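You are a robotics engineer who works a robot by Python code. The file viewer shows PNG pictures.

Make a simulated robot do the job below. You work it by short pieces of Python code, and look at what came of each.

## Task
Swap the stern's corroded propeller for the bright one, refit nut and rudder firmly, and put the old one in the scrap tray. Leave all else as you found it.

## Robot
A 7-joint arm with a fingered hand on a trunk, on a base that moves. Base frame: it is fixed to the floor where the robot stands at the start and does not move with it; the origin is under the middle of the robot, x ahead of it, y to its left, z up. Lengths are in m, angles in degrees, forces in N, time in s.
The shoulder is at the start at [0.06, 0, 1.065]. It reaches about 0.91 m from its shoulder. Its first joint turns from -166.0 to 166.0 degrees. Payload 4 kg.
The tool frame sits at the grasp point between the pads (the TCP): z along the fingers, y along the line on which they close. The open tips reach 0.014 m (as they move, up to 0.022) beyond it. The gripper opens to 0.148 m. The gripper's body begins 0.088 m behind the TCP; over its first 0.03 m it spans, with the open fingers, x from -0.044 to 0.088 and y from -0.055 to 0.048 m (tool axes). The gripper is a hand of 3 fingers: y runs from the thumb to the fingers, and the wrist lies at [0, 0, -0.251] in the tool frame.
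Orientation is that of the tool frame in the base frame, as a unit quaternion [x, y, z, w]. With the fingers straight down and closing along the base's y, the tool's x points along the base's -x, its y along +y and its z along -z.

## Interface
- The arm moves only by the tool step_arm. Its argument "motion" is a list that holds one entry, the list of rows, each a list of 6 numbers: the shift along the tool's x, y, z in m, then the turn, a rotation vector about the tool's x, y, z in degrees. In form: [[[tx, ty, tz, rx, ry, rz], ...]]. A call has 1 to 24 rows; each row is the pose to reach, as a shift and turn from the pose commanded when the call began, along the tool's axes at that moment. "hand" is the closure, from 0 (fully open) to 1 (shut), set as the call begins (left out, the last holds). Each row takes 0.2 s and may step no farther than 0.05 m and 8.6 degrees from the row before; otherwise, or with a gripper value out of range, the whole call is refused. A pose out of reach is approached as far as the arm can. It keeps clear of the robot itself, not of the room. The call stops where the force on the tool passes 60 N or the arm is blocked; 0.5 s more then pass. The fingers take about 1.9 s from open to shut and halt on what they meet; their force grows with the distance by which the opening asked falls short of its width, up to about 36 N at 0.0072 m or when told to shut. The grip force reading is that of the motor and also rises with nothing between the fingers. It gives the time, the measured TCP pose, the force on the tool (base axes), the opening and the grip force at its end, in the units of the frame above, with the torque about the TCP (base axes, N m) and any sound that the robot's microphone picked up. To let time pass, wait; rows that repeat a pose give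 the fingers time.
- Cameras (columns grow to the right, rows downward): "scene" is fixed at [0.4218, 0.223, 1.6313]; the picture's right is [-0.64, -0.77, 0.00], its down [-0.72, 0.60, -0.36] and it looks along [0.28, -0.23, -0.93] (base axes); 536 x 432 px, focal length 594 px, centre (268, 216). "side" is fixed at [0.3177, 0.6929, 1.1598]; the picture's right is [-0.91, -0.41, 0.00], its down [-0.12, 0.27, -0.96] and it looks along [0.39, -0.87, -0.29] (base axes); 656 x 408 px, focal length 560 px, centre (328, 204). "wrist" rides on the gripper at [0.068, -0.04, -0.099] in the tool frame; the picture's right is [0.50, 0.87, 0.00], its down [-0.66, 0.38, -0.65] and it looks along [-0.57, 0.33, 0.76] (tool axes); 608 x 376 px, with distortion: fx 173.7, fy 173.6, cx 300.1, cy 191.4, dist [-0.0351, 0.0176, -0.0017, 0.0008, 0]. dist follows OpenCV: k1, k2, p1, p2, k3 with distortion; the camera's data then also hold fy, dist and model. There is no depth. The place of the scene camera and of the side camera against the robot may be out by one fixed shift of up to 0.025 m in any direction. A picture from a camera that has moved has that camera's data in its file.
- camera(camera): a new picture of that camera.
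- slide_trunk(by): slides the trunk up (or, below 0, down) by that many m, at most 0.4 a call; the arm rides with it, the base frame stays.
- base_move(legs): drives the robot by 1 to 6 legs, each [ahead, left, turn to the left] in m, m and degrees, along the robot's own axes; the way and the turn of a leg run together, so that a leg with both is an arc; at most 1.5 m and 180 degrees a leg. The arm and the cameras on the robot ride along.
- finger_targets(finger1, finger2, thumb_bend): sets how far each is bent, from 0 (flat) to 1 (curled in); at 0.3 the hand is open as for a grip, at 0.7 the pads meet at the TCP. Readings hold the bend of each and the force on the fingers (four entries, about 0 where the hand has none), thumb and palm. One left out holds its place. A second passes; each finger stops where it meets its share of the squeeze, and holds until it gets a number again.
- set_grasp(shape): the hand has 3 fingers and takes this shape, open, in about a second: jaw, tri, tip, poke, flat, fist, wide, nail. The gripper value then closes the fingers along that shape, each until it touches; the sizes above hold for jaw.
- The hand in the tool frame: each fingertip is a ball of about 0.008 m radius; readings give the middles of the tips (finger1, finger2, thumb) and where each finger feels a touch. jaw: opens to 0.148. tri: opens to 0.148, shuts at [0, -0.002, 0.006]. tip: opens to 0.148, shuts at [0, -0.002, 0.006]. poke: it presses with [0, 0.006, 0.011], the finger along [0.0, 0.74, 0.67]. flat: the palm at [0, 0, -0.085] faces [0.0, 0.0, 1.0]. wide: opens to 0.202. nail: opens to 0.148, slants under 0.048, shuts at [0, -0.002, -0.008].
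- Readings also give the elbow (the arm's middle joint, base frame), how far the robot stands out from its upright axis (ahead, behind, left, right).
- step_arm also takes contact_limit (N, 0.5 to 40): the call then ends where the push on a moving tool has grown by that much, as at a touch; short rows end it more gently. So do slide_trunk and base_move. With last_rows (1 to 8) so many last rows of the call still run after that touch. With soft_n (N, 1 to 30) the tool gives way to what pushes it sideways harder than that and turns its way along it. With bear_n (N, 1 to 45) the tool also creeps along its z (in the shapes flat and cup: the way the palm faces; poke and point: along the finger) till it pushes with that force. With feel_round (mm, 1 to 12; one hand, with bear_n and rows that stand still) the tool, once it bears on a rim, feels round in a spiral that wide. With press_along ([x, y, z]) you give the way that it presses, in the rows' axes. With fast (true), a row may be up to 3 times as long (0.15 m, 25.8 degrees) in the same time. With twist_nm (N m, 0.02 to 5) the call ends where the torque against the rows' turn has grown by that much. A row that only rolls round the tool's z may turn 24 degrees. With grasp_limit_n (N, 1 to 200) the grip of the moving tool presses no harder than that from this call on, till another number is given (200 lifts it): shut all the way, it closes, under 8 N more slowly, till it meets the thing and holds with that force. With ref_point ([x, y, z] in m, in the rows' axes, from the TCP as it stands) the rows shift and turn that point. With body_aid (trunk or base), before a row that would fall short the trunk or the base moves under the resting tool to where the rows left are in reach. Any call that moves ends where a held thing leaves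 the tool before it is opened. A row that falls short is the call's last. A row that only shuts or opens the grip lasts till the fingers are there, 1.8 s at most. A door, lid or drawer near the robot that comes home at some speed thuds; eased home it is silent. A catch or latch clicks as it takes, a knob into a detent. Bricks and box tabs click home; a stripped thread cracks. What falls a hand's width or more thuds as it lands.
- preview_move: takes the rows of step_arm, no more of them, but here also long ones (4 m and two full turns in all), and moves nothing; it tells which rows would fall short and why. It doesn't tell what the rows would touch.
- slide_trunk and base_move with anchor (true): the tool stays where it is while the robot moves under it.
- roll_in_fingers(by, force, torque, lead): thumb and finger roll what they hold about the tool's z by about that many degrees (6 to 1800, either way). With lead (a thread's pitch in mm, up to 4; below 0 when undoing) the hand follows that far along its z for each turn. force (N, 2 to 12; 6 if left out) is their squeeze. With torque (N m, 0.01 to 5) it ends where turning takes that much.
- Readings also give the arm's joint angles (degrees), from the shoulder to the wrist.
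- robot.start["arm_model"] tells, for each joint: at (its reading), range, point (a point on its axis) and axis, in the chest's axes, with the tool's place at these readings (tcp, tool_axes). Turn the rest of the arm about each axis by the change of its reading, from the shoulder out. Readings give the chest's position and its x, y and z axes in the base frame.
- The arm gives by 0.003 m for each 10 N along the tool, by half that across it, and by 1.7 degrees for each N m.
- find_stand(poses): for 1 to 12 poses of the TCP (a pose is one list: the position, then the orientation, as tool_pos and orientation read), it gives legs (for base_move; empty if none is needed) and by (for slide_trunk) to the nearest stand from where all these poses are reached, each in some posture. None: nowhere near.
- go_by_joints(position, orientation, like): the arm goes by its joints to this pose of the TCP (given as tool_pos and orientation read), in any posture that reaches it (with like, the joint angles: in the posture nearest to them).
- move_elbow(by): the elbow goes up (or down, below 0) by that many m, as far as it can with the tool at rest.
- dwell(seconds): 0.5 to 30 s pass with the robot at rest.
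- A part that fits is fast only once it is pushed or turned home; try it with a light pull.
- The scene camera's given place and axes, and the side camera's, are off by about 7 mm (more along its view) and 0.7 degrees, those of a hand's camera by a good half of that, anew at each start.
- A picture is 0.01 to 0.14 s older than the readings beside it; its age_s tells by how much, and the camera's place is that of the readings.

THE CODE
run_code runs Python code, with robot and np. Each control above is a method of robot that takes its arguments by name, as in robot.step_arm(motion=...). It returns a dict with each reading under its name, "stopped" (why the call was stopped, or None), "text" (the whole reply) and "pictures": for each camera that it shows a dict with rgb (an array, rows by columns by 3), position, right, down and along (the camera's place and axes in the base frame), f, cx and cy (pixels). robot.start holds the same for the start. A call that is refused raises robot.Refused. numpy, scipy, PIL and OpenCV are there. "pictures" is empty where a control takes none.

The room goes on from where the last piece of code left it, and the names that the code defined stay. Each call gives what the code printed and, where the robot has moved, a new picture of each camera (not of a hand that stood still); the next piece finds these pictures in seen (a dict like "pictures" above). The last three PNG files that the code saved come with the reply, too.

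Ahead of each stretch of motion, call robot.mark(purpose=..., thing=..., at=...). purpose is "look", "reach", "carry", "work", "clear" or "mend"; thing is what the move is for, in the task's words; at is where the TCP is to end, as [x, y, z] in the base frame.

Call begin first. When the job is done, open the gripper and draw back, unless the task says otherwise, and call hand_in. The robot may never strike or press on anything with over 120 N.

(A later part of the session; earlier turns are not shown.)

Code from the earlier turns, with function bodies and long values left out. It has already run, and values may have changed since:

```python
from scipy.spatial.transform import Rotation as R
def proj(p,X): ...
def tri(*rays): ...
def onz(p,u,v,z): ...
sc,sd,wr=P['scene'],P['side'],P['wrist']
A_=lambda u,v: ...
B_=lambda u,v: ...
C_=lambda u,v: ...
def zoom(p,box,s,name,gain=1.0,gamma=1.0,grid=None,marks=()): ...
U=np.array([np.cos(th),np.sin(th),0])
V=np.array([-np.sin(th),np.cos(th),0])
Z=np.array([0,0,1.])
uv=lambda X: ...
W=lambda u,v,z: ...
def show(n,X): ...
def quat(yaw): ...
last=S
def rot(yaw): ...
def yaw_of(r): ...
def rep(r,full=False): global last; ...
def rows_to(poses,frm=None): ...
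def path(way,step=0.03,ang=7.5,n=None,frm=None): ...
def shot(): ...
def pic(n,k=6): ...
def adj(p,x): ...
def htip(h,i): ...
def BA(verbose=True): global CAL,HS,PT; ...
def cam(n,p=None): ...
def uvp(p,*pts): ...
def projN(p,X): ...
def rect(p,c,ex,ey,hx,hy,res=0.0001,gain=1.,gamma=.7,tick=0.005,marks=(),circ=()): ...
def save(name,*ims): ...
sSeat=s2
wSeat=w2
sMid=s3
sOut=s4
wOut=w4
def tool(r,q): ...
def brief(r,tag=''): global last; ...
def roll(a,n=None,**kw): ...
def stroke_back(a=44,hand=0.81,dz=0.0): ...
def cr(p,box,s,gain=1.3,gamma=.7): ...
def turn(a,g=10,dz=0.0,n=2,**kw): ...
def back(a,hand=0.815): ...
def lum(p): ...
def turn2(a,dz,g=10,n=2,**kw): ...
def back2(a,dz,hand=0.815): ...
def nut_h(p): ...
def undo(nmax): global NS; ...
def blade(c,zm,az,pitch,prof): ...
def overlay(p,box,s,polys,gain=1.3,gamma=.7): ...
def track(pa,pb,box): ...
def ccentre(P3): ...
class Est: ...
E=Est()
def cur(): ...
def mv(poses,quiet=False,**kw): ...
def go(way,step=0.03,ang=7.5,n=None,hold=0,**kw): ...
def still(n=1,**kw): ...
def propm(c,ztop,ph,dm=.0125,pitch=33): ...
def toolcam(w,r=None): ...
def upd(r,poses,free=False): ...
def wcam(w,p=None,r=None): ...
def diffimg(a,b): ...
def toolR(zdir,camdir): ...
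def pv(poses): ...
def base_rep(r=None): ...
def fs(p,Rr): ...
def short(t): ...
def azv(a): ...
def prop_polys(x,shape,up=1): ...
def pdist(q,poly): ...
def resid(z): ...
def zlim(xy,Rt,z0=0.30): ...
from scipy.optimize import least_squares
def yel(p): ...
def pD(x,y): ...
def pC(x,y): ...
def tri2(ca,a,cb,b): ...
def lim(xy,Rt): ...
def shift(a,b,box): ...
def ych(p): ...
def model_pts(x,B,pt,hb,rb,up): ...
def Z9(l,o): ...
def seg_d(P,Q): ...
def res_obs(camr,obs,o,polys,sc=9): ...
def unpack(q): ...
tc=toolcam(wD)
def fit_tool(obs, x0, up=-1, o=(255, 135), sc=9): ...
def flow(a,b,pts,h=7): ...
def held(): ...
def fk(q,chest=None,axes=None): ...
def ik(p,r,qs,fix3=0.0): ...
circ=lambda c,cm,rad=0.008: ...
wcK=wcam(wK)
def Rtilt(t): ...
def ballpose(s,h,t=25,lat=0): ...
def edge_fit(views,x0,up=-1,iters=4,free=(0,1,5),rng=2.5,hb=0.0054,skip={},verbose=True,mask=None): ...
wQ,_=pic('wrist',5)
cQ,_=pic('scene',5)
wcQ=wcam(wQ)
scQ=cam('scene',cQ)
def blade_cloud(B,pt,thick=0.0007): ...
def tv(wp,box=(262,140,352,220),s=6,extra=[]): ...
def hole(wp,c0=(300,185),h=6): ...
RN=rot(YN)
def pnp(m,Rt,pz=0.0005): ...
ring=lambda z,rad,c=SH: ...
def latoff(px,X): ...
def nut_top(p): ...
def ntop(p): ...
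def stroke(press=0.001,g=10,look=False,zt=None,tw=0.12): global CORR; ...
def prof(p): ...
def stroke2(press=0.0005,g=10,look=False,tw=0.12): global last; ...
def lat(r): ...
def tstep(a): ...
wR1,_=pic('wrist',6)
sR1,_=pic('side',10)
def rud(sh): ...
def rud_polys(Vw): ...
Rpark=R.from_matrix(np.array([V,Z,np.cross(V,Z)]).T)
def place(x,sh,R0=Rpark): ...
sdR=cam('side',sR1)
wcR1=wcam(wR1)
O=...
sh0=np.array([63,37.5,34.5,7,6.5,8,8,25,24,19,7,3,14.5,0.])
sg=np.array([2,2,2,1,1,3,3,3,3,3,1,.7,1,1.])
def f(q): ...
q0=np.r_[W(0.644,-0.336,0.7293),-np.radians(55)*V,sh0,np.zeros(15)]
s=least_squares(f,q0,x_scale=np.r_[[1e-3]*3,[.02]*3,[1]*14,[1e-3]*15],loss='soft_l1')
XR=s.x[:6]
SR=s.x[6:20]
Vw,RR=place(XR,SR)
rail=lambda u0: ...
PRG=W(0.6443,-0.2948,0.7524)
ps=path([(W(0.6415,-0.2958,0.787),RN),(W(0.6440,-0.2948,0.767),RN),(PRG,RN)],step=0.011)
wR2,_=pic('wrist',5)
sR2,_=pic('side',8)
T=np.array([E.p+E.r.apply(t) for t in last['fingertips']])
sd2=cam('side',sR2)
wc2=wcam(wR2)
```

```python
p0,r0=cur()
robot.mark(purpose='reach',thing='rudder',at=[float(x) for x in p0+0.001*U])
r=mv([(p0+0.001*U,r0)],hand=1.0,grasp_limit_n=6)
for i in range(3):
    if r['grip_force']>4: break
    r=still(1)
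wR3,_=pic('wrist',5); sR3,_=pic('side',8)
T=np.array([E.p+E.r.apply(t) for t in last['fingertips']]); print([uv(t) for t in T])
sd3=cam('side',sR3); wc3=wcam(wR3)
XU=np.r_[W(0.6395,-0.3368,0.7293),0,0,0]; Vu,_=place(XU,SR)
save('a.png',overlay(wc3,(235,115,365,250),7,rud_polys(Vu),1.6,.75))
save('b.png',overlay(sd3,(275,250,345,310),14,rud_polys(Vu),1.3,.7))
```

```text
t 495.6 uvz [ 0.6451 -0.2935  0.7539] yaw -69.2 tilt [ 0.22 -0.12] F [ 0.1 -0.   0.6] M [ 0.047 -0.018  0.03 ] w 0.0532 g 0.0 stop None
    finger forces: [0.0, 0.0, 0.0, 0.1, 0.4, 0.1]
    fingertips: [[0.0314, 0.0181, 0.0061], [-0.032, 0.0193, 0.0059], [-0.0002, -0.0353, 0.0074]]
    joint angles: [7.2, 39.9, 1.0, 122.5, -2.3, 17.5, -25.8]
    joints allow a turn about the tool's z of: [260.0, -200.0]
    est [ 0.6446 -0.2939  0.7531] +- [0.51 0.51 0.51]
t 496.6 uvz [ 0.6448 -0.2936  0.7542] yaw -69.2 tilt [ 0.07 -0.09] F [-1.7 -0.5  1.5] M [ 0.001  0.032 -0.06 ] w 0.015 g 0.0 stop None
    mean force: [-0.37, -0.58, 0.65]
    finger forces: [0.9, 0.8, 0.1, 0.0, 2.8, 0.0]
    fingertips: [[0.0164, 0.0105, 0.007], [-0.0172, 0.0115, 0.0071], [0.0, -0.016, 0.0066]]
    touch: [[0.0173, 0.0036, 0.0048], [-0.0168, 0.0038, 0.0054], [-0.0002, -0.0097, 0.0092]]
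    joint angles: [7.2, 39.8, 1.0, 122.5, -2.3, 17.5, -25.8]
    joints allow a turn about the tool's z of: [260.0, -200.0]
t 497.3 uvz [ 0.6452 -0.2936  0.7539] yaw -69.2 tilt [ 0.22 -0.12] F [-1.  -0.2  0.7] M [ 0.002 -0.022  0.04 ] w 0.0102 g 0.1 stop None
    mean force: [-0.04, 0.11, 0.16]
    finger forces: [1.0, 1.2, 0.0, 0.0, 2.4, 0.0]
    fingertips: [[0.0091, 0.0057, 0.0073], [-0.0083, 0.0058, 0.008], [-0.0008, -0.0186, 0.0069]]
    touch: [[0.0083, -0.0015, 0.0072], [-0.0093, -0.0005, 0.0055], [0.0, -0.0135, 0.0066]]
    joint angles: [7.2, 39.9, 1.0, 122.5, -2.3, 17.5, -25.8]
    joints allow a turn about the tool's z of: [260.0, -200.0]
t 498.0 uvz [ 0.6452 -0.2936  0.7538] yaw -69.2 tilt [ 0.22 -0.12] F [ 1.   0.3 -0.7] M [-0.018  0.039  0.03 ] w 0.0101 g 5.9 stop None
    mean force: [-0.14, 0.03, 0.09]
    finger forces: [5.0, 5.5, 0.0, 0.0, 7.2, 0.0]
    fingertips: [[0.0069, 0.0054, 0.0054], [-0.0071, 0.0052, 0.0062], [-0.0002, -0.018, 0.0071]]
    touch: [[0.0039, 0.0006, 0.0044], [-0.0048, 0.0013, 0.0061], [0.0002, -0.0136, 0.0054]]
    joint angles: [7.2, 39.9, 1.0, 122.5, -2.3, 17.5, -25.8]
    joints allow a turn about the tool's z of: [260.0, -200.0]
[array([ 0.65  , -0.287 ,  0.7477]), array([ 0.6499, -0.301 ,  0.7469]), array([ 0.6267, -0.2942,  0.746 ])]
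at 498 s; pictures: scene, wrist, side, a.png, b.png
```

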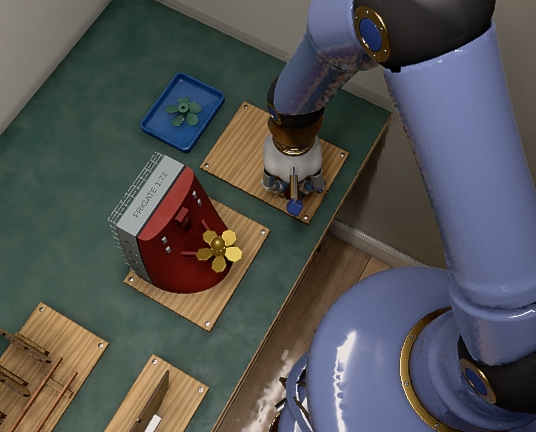

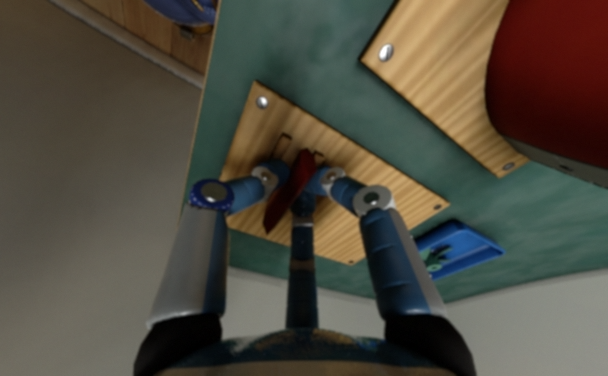

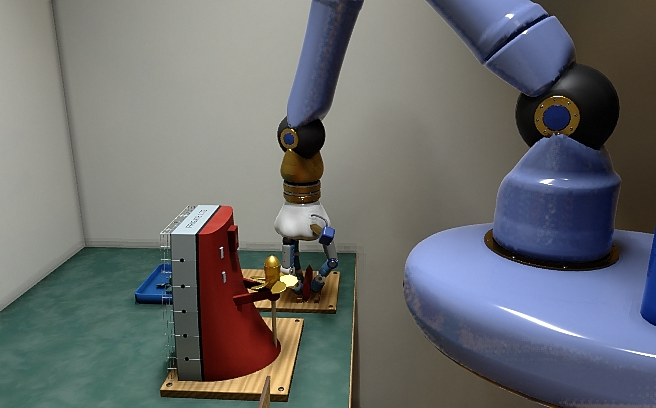

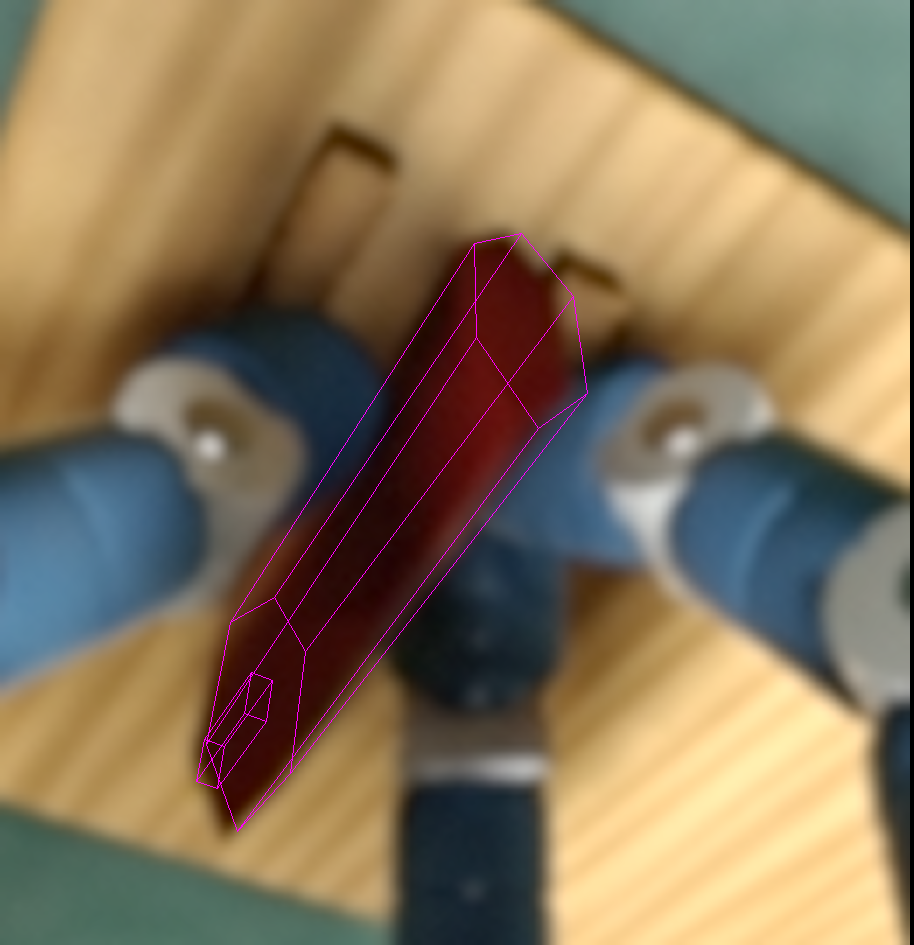

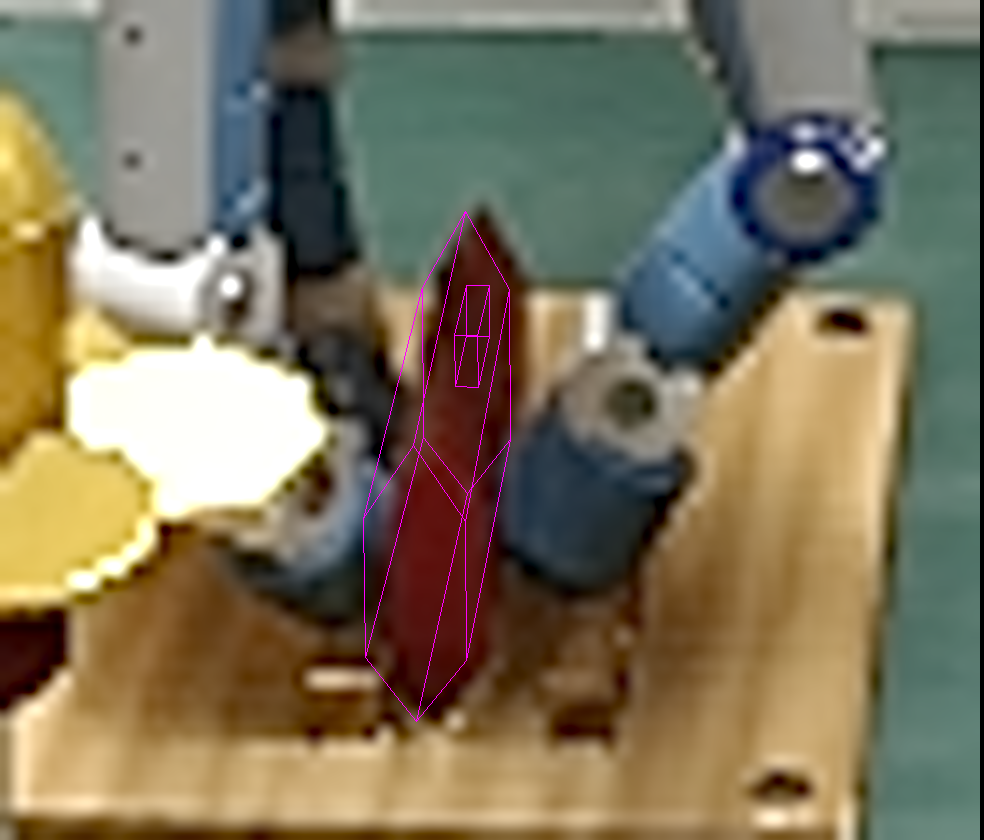

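```python
r=still(2,hand=1.0,grasp_limit_n=22)
p0,r0=cur(); RB2=rot(20.6)
PPRE=W(0.632,-0.112,0.9065)
robot.mark(purpose='carry',thing='rudder',at=[float(x) for x in W(0.669,-0.112,0.903)])
way=[(p0+0.022*Z-0.001*U,RN),(W(0.635,-0.275,0.825),rot(-48)),(W(0.624,-0.215,0.885),rot(-12)),(W(0.624,-0.15,0.909),rot(14)),(PPRE,RB2)]
ps=path(way,step=0.016,ang=6.5); print(len(ps),pv(ps))
if min(r['finger forces'][4],r['finger forces'][0]+r['finger forces'][1])>8:
    r=mv(ps)
    wR4,_=pic('wrist',8); sR4,_=pic('side',10); cR4,_=pic('scene',6)
    save('a.png',cr(wOut,(245,130,375,250),4,2.2,.7),cr(wR4,(245,130,375,250),4,2.2,.7))
    save('b.png',cr(sR4,(222,215,322,265),10,1.6,0.65))
```

```text
t 498.7 uvz [ 0.6452 -0.2936  0.7538] yaw -69.2 tilt [ 0.22 -0.12] F [0.  0.3 0.9] M [-0.009  0.004 -0.01 ] w 0.0101 g 21.6 stop None
    mean force: [-0.21, 0.02, 0.08]
    finger forces: [19.0, 19.0, 0.0, 0.0, 21.9, 0.0]
    fingertips: [[0.0052, 0.0054, 0.0044], [-0.0053, 0.0049, 0.0047], [-0.0002, -0.017, 0.0054]]
    touch: [[0.0032, 0.0013, 0.0049], [-0.0033, 0.0023, 0.0049], [-0.0003, -0.0131, 0.0056]]
    joint angles: [7.3, 39.9, 1.0, 122.5, -2.3, 17.5, -25.8]
    joints allow a turn about the tool's z of: [260.0, -200.0]
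19 every row is in reach
t 503.0 uvz [ 0.632  -0.1125  0.906 ] yaw 20.5 tilt [ 0.2  -0.15] F [ 1.  -0.4 -0.2] M [0.055 0.033 0.01 ] w 0.0105 g 22.4 stop None
    finger forces: [0.0, 0.0, 0.1, 0.0, 21.9, 0.0]
    fingertips: [[0.0052, 0.0054, 0.0044], [-0.0046, 0.0047, 0.0046], [-0.0002, -0.017, 0.0054]]
    touch: [-, -, [-0.0001, -0.0118, 0.0062]]
    joint angles: [7.4, 11.7, 32.1, 132.4, -10.2, 37.9, -79.2]
    joints allow a turn about the tool's z of: [260.0, -140.0]
    est [ 0.632  -0.1123  0.9061] +- [0.68 0.68 0.68]
at 503 s; pictures: scene, wrist, side, a.png, b.png
```

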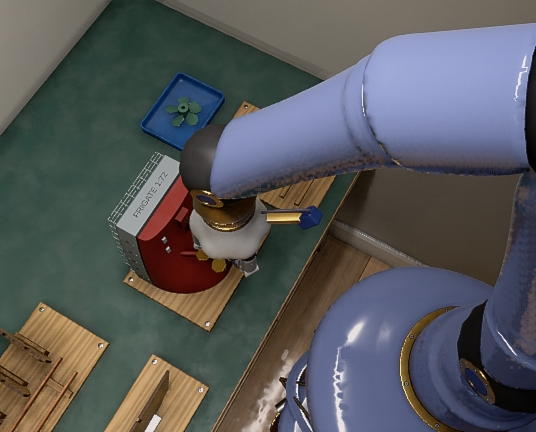

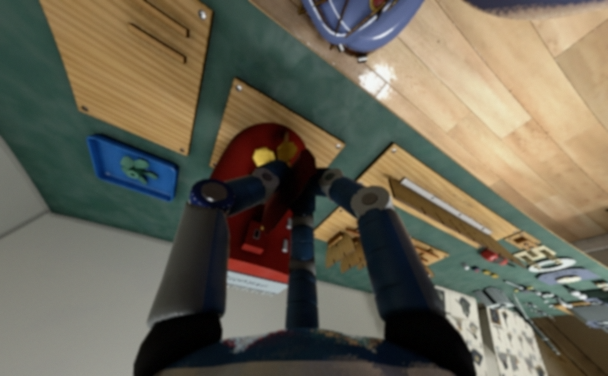

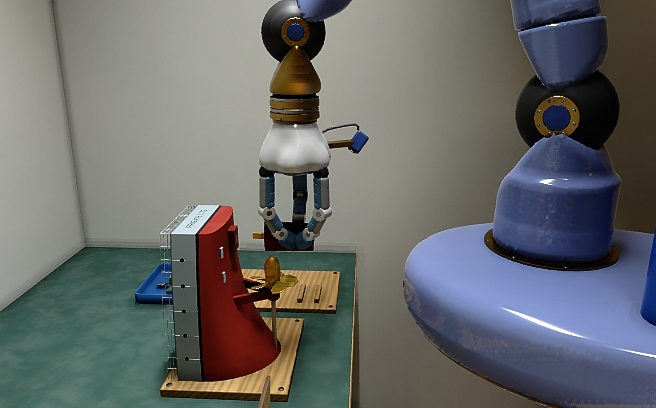

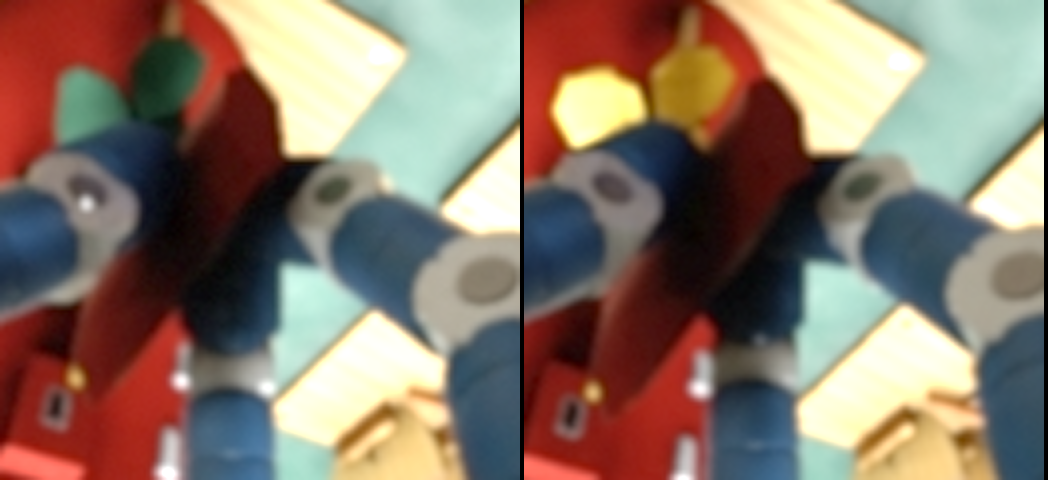

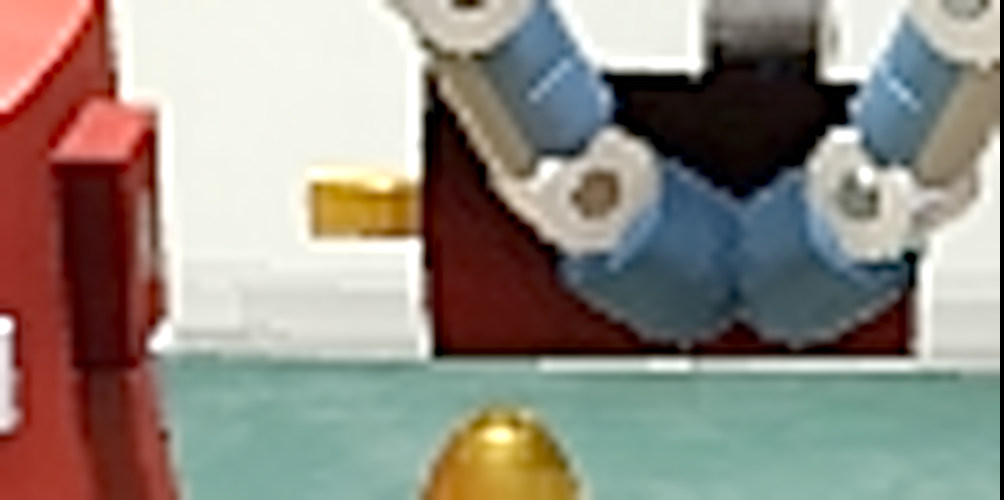

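```python
save('a.png',cr(wR4,(240,135,340,255),8,3.0,.6))
save('b.png',cr(wOut,(240,135,340,255),8,3.0,.6))
save('c.png',cr(wR4,(245,215,280,250),14,2.0,.7),cr(wOut,(245,215,280,250),14,2.0,.7))
print(wOut['position'],wSeat['position'],wR4['position'])
```

```text
[0.5829 0.0559 1.0068] [0.6135 0.07   1.0033] [0.58   0.0554 1.0049]
at 503 s; pictures: a.png, b.png, c.png
```

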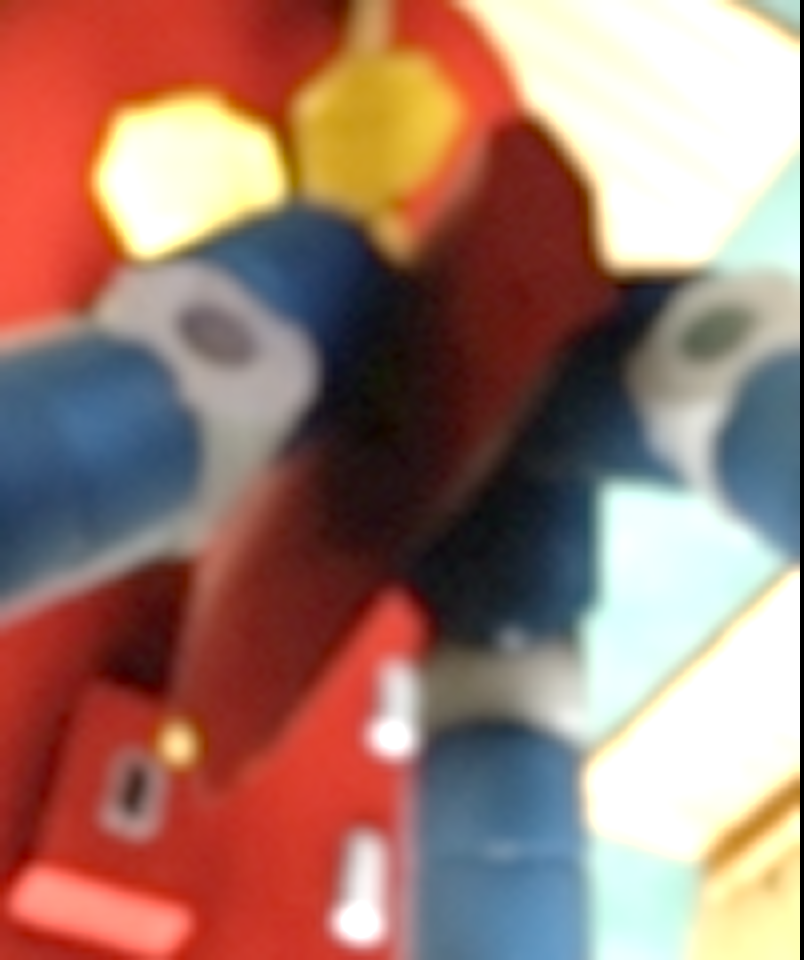

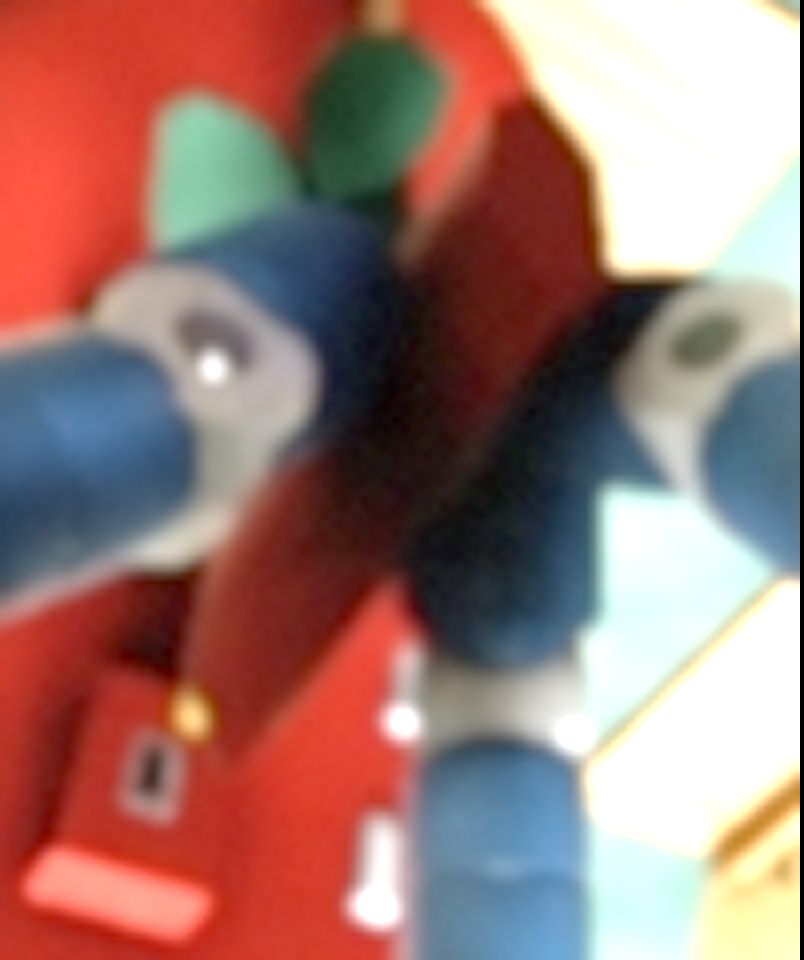

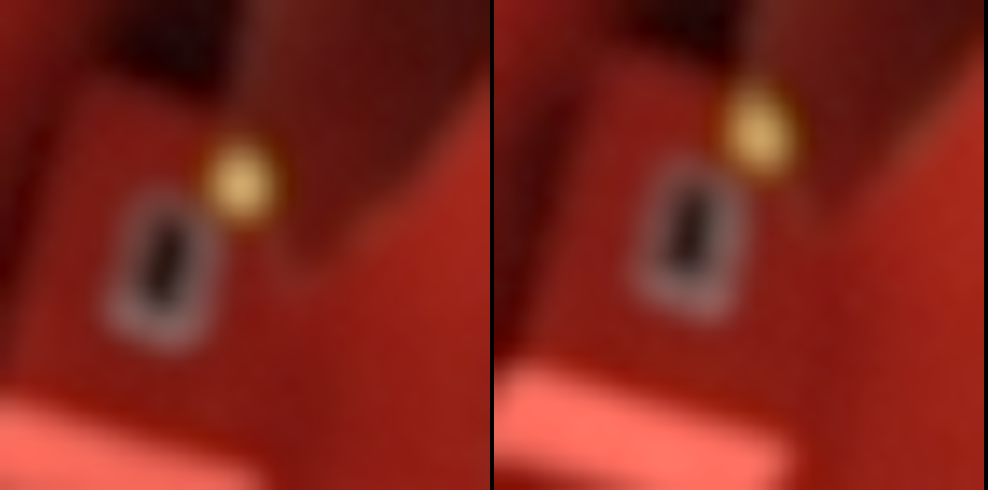

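```python
save('b.png',cr(sR4,(245,216,320,256),13,1.5,0.65))
save('c.png',cr(sOut,(245,216,320,256),13,1.5,0.65))
save('a.png',cr(sMid,(222,215,322,258),10,1.8,0.6))
def edge_row(p,x0,x1,y0,y1):
    a=np.asarray(p['rgb'],float)[y0:y1,x0:x1,1].mean(1); lo=a[:2].mean(); hi=a[-2:].mean()
    return y0+float(np.clip((hi-a)/(hi-lo),-0.3,1.3).sum())
for nm,p_,xs in(('seat0',sd,(240,283)),('seat',sSeat,(240,283)),('mid',sMid,(252,293)),('out',sOut,(265,307)),('now',sR4,(267,309))):
    print(nm,[round(edge_row(p_,x,x+3,247,255),2) for x in xs])
```

```text
seat0 [253.1, 252.89]
seat [253.06, 252.8]
mid [252.92, 251.42]
out [252.43, 251.83]
now [251.02, 250.77]
at 503 s; pictures: b.png, c.png, a.png
```

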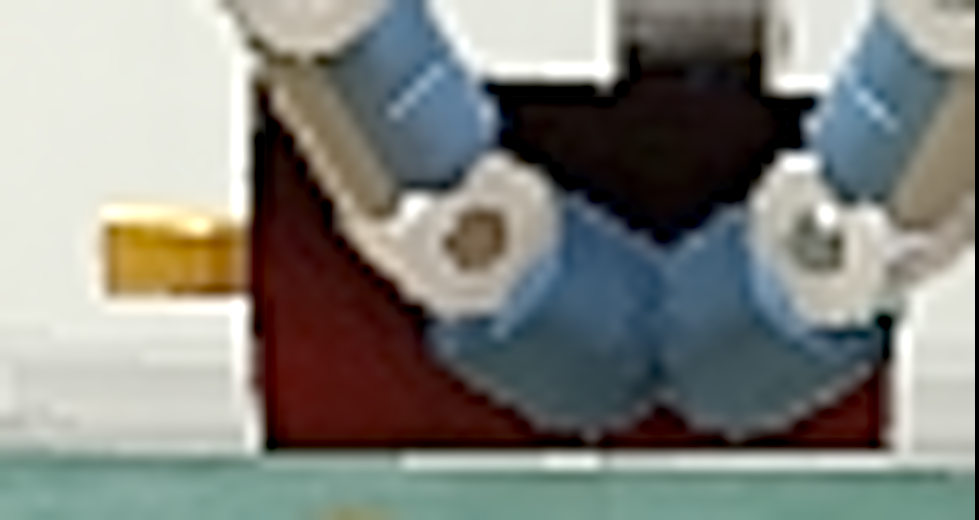

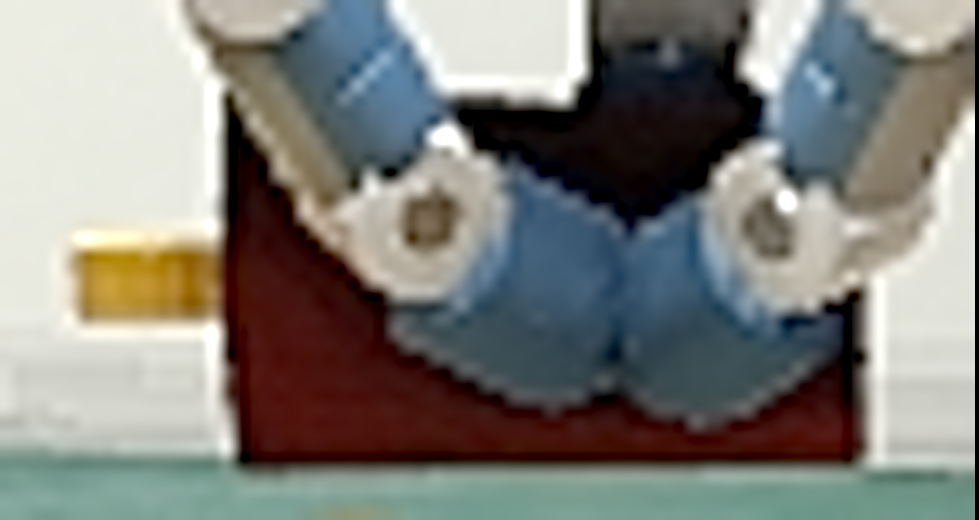

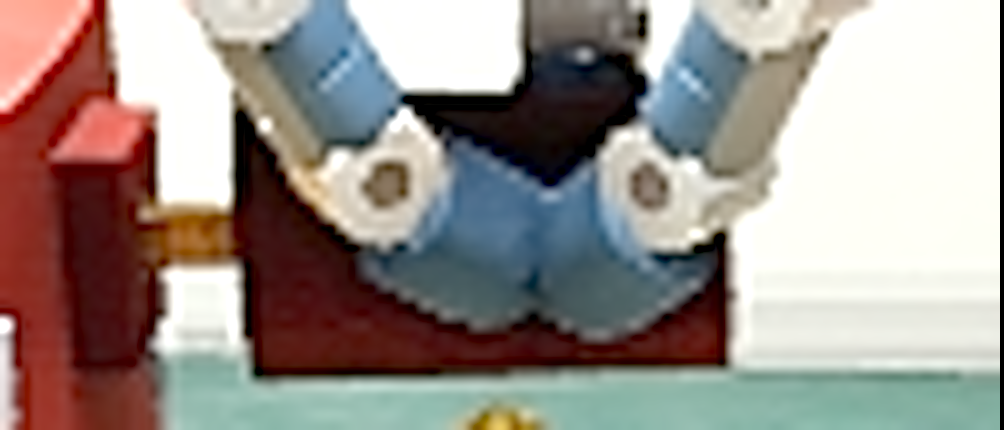

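```python
import inspect
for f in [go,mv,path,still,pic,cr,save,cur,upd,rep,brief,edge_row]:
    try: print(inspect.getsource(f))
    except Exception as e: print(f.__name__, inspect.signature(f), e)
p,R=cur()
print(uv(p), yaw_of(R), R)
print(last['text'])
```

```text
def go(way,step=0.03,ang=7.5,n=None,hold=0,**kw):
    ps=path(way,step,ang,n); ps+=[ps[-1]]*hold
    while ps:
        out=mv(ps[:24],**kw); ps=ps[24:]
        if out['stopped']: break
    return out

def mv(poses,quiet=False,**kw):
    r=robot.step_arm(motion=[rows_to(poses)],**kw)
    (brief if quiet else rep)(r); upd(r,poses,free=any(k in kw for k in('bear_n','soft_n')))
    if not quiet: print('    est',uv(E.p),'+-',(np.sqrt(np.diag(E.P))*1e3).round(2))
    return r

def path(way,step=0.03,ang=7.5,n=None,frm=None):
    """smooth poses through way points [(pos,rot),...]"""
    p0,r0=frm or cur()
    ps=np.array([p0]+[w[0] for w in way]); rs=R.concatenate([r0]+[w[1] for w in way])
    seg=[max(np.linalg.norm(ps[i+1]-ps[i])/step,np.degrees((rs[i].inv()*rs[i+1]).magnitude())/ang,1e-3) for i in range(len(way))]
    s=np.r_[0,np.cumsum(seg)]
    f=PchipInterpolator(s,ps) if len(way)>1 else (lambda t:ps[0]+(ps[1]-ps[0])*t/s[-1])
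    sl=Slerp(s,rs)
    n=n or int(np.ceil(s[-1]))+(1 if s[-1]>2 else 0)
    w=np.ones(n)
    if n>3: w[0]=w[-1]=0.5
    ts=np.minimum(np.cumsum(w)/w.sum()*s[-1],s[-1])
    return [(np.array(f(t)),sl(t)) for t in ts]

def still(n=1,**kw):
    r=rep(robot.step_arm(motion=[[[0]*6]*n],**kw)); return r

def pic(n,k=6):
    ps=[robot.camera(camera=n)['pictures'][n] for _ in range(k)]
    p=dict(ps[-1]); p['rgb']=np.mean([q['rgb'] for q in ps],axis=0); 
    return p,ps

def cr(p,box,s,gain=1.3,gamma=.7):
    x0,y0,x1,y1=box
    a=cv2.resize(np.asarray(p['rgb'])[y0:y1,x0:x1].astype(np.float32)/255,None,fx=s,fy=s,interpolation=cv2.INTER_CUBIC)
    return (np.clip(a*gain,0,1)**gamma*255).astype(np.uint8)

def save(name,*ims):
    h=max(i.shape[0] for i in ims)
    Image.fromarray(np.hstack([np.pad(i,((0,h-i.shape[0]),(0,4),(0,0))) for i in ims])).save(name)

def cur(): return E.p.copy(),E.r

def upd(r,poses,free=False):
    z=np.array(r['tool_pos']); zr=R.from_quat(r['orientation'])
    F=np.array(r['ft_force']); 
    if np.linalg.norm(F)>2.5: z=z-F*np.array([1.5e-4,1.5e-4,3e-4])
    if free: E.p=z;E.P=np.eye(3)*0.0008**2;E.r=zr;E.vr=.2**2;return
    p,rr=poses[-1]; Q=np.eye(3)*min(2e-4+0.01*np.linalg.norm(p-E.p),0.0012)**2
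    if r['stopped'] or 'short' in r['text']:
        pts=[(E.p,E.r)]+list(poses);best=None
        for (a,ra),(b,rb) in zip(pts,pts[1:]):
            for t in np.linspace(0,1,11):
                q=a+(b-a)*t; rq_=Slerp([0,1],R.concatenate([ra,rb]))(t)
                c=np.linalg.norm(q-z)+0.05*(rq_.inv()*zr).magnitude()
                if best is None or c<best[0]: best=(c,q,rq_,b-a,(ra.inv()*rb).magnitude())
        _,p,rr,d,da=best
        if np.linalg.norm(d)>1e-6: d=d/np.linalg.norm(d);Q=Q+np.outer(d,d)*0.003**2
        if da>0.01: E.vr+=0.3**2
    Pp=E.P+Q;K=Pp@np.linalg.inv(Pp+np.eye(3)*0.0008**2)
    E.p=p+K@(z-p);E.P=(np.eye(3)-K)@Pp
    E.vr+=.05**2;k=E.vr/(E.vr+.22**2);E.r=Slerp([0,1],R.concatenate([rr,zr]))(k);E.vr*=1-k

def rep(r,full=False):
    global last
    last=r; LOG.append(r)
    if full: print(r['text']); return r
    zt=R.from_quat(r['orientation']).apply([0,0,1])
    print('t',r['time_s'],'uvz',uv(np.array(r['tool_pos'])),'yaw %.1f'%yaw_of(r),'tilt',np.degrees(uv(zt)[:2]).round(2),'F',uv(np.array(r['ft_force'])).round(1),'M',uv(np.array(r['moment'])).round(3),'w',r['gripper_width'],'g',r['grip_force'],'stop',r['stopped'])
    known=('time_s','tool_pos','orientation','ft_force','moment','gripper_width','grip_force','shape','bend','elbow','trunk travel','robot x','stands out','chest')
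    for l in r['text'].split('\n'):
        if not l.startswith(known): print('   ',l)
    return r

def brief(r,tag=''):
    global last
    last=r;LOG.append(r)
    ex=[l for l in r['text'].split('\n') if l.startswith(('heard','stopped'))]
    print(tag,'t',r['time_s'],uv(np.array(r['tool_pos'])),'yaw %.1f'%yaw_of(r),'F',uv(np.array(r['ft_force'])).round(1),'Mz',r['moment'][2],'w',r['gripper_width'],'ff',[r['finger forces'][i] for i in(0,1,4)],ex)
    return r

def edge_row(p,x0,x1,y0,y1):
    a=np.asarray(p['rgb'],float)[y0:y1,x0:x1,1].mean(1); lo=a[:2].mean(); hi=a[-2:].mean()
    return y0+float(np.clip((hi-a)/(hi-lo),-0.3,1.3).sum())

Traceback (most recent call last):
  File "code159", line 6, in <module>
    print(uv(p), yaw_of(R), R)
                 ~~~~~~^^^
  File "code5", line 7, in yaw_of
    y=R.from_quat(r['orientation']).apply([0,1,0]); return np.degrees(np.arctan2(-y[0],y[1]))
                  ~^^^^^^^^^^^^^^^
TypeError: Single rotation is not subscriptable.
at 503 s; pictures: none, as the robot has not moved
```

```python
from scipy.spatial.transform import Rotation as R
p0,r0=cur()
print(uv(p0), np.degrees((r0.inv()*RB2).magnitude()), (r0.inv()*RB2).as_rotvec(degrees=True))
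print(last['text'])
sN,_=pic('side'); wN,_=pic('wrist'); cN,_=pic('scene')
save('a.png',cr(sN,(0,0,656,408),2,1.1,.8))
save('b.png',cr(wN,(0,0,608,376),2,1.1,.8))
```

```text
[ 0.632  -0.1123  0.9061] 0.06021576468307585 [-0.034   0.0453 -0.0205]
time_s: 503.0
tool_pos: [0.6312, 0.1171, 0.906]
orientation: [-0.178, 0.984, -0.001, 0.002]
ft_force: [1.1, 0.0, -0.2]
moment: [0.04, 0.05, 0.01]
gripper_width: 0.0105
grip_force: 22.4
shape: tip
bend: [0.71, 0.71, 0.65]
finger forces: [0.0, 0.0, 0.1, 0.0, 21.9, 0.0]
fingertips: [[0.0052, 0.0054, 0.0044], [-0.0046, 0.0047, 0.0046], [-0.0002, -0.017, 0.0054]]
touch: [-, -, [-0.0001, -0.0118, 0.0062]]
joint angles: [7.4, 11.7, 32.1, 132.4, -10.2, 37.9, -79.2]
elbow: [0.4319, 0.0029, 1.391]
joints allow a turn about the tool's z of: [260.0, -140.0]
trunk travel left (down, up): [-0.501, 0.089]
robot x, y, heading: [0.2723, -0.002, -0.9]
stands out: [0.414, 0.309, 0.331, 0.27]
chest position: [0.2723, -0.0005, 1.0663]
chest axes: [[0.9999, -0.014, -0.0001], [0.014, 0.9999, -0.0001], [0.0001, 0.0001, 1.0]]
at 503 s; pictures: a.png, b.png
```

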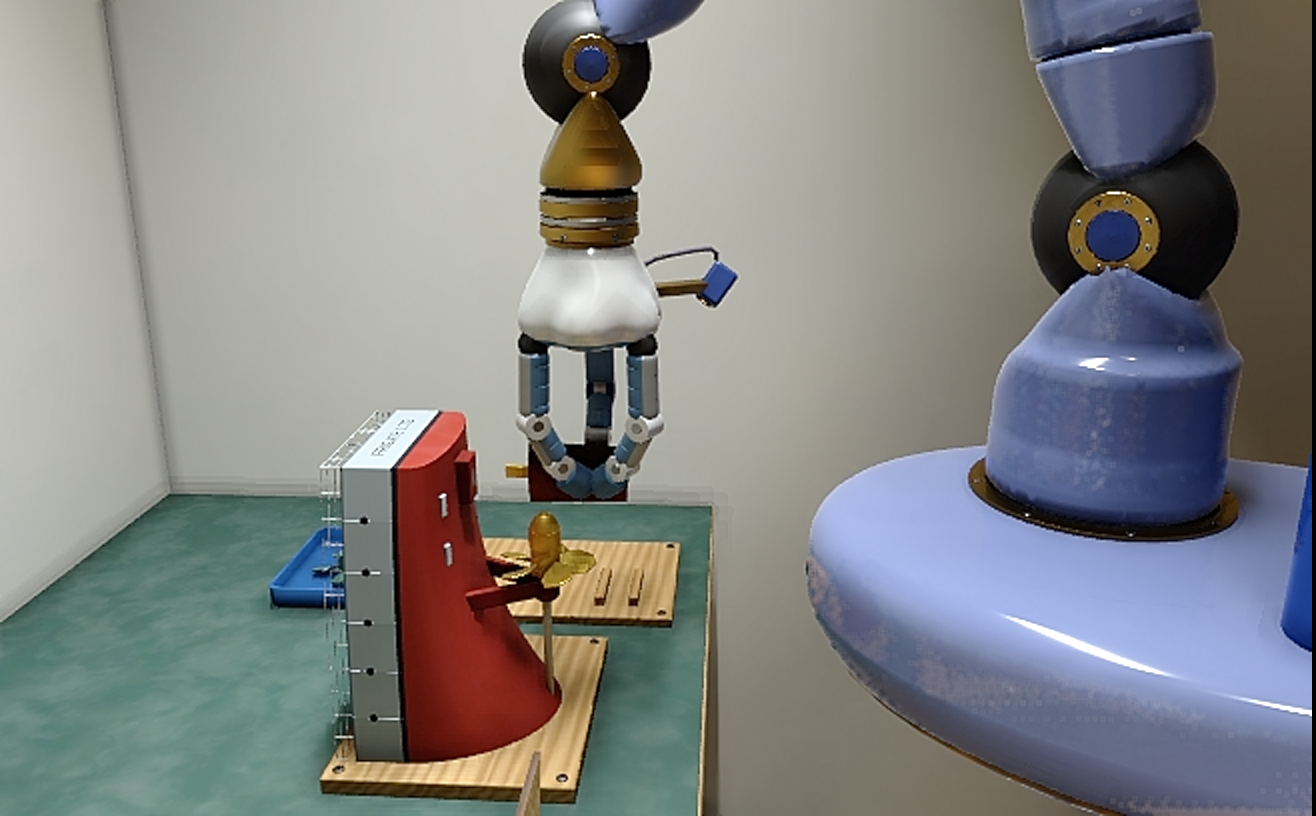

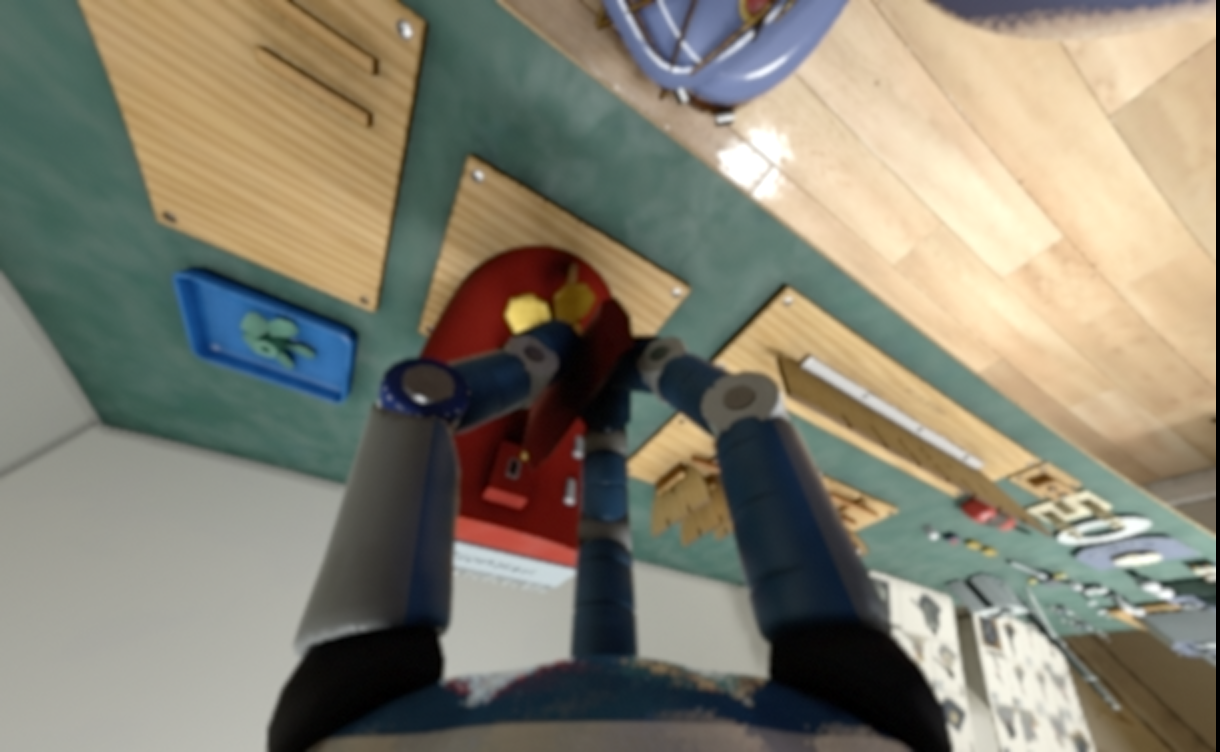

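```python
robot.mark(purpose='carry',thing='rudder',at=list(map(float,W(0.6695,-0.1122,0.903))))
r=go([(W(0.640,-0.1122,0.9038),RB2),(W(0.650,-0.1122,0.9032),RB2)],step=0.006,contact_limit=4)
sR5,_=pic('side',8); wR5,_=pic('wrist',8)
bx=(215,205,325,275)
save('a.png',cr(sR5,bx,7,1.5,.7),cr(sMid,bx,7,1.5,.7))
bw=(235,195,295,260)
save('b.png',cr(wR5,bw,10,1.8,.65),cr(wOut,bw,10,1.8,.65))
```

```text
t 504.4 uvz [ 0.6495 -0.1115  0.903 ] yaw 20.5 tilt [ 0.11 -0.02] F [ 0.2 -0.2 -0.2] M [-0.005 -0.041  0.   ] w 0.0106 g 22.2 stop None
    finger forces: [0.1, 0.0, 0.0, 0.0, 22.0, 0.0]
    fingertips: [[0.0052, 0.0054, 0.0044], [-0.0046, 0.0047, 0.0046], [-0.0002, -0.017, 0.0054]]
    touch: [-, -, [-0.0003, -0.012, 0.0063]]
    joint angles: [6.1, 14.8, 31.2, 129.2, -12.3, 38.6, -77.4]
    joints allow a turn about the tool's z of: [270.0, -140.0]
    est [ 0.6498 -0.1118  0.9031] +- [0.56 0.56 0.56]
at 504 s; pictures: scene, wrist, side, a.png, b.png
```

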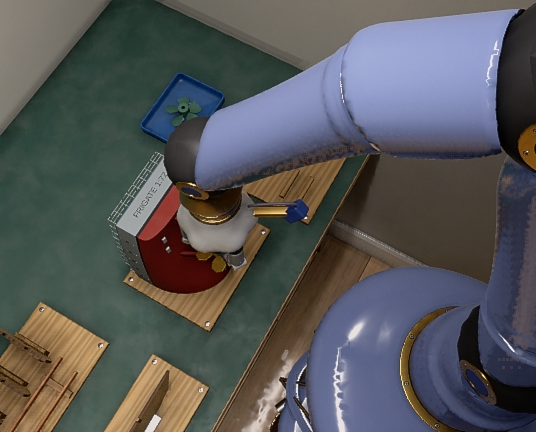

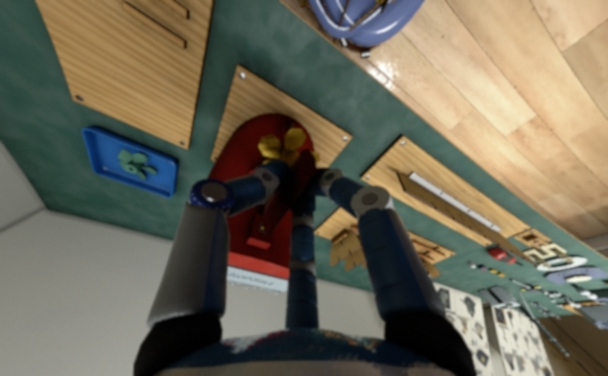

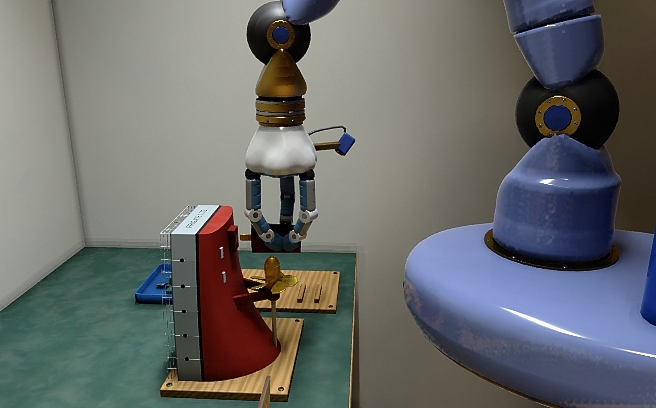

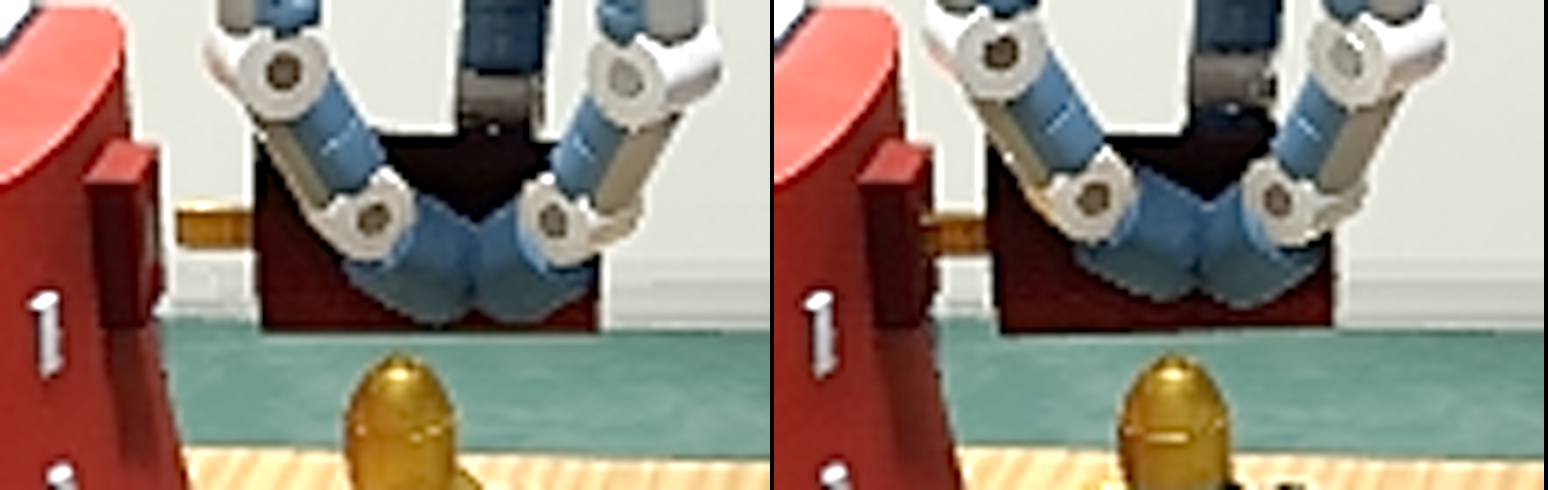

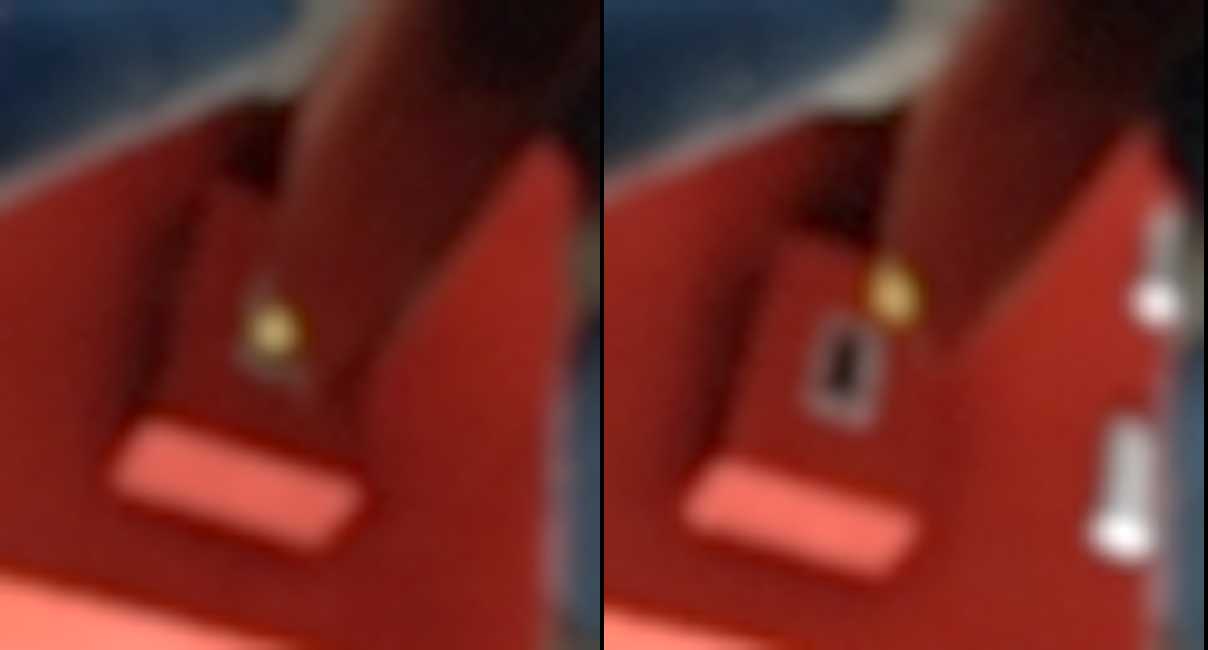

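```python
print(tc)
print([k for k in wOut.keys()], [k for k in wR5.keys()])
bx=(226,222,262,258)
save('a.png',cr(sR5,bx,14,1.6,.6),cr(sR4,bx,14,1.6,.6),cr(sMid,bx,14,1.6,.6))
bw=(248,214,280,250)
save('b.png',cr(wR5,bw,15,2.2,.65),cr(wR4,bw,15,2.2,.65),cr(wOut,bw,15,2.2,.65))
```

```text
{'position': array([ 0.0695, -0.0419, -0.097 ]), 'right': array([ 0.5034,  0.8641, -0.001 ]), 'down': array([-0.6549,  0.3807, -0.6528]), 'along': array([-0.5637,  0.3293,  0.7575]), 'f': 173.7, 'cx': 300.1, 'cy': 191.4, 'fy': 173.6, 'dist': array([-0.0351,  0.0176, -0.0017,  0.0008,  0.    ]), 'model': 'radial', 'age_s': 0.036, 'rgb': array([[[ 85.3333,  97.    , 135.1667],
        [ 85.3333,  97.5   , 135.    ],
        [ 86.5   ,  98.6667, 136.1667],
        ...,
        [  7.3333,   3.8333,   1.8333],
        [  8.    ,   4.5   ,   2.    ],
        [  8.6667,   4.8333,   2.5   ]],

       [[ 85.1667,  97.1667, 134.5   ],
        [ 85.1667,  97.1667, 134.5   ],
        [ 85.3333,  97.5   , 135.1667],
        ...,
        [  8.    ,   4.1667,   2.1667],
        [  8.1667,   4.5   ,   2.    ],
        [  8.8333,   5.    ,   2.5   ]],

       [[ 84.    ,  96.1667, 133.5   ],
        [ 84.3333,  96.6667, 133.8333],
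        [ 84.1667,  96.8333, 133.8333],
        ...,
        [  7.8333,   3.8333,   1.6667],
        [  8.6667,   4.8333,   2.1667],
        [  8.5   ,   4.5   ,   2.    ]],

       ...,

       [[ 96.    ,  85.6667,  70.5   ],
        [ 96.3333,  86.5   ,  70.6667],
        [ 95.8333,  86.1667,  70.3333],
        ...,
        [  2.1667,   1.3333,   1.3333],
        [  1.8333,   1.    ,   0.5   ],
        [  2.3333,   1.5   ,   1.3333]],

       [[ 96.5   ,  86.3333,  70.8333],
        [ 95.3333,  85.3333,  69.8333],
        [ 95.8333,  85.6667,  69.8333],
        ...,
        [  1.6667,   0.8333,   0.6667],
        [  2.3333,   1.6667,   1.1667],
        [  2.    ,   1.3333,   0.6667]],

       [[ 95.6667,  86.1667,  70.3333],
        [ 96.    ,  86.1667,  70.5   ],
        [ 95.6667,  85.8333,  69.5   ],
        ...,
        [  1.6667,   0.8333,   0.6667],
        [  1.8333,   1.1667,   1.1667],
        [  2.    ,   1.3333,   1.1667]]], shape=(376, 608, 3))}
['position', 'right', 'down', 'along', 'f', 'cx', 'cy', 'fy', 'dist', 'model', 'age_s', 'rgb'] ['position', 'right', 'down', 'along', 'f', 'cx', 'cy', 'fy', 'dist', 'model', 'age_s', 'rgb']
at 504 s; pictures: a.png, b.png
```

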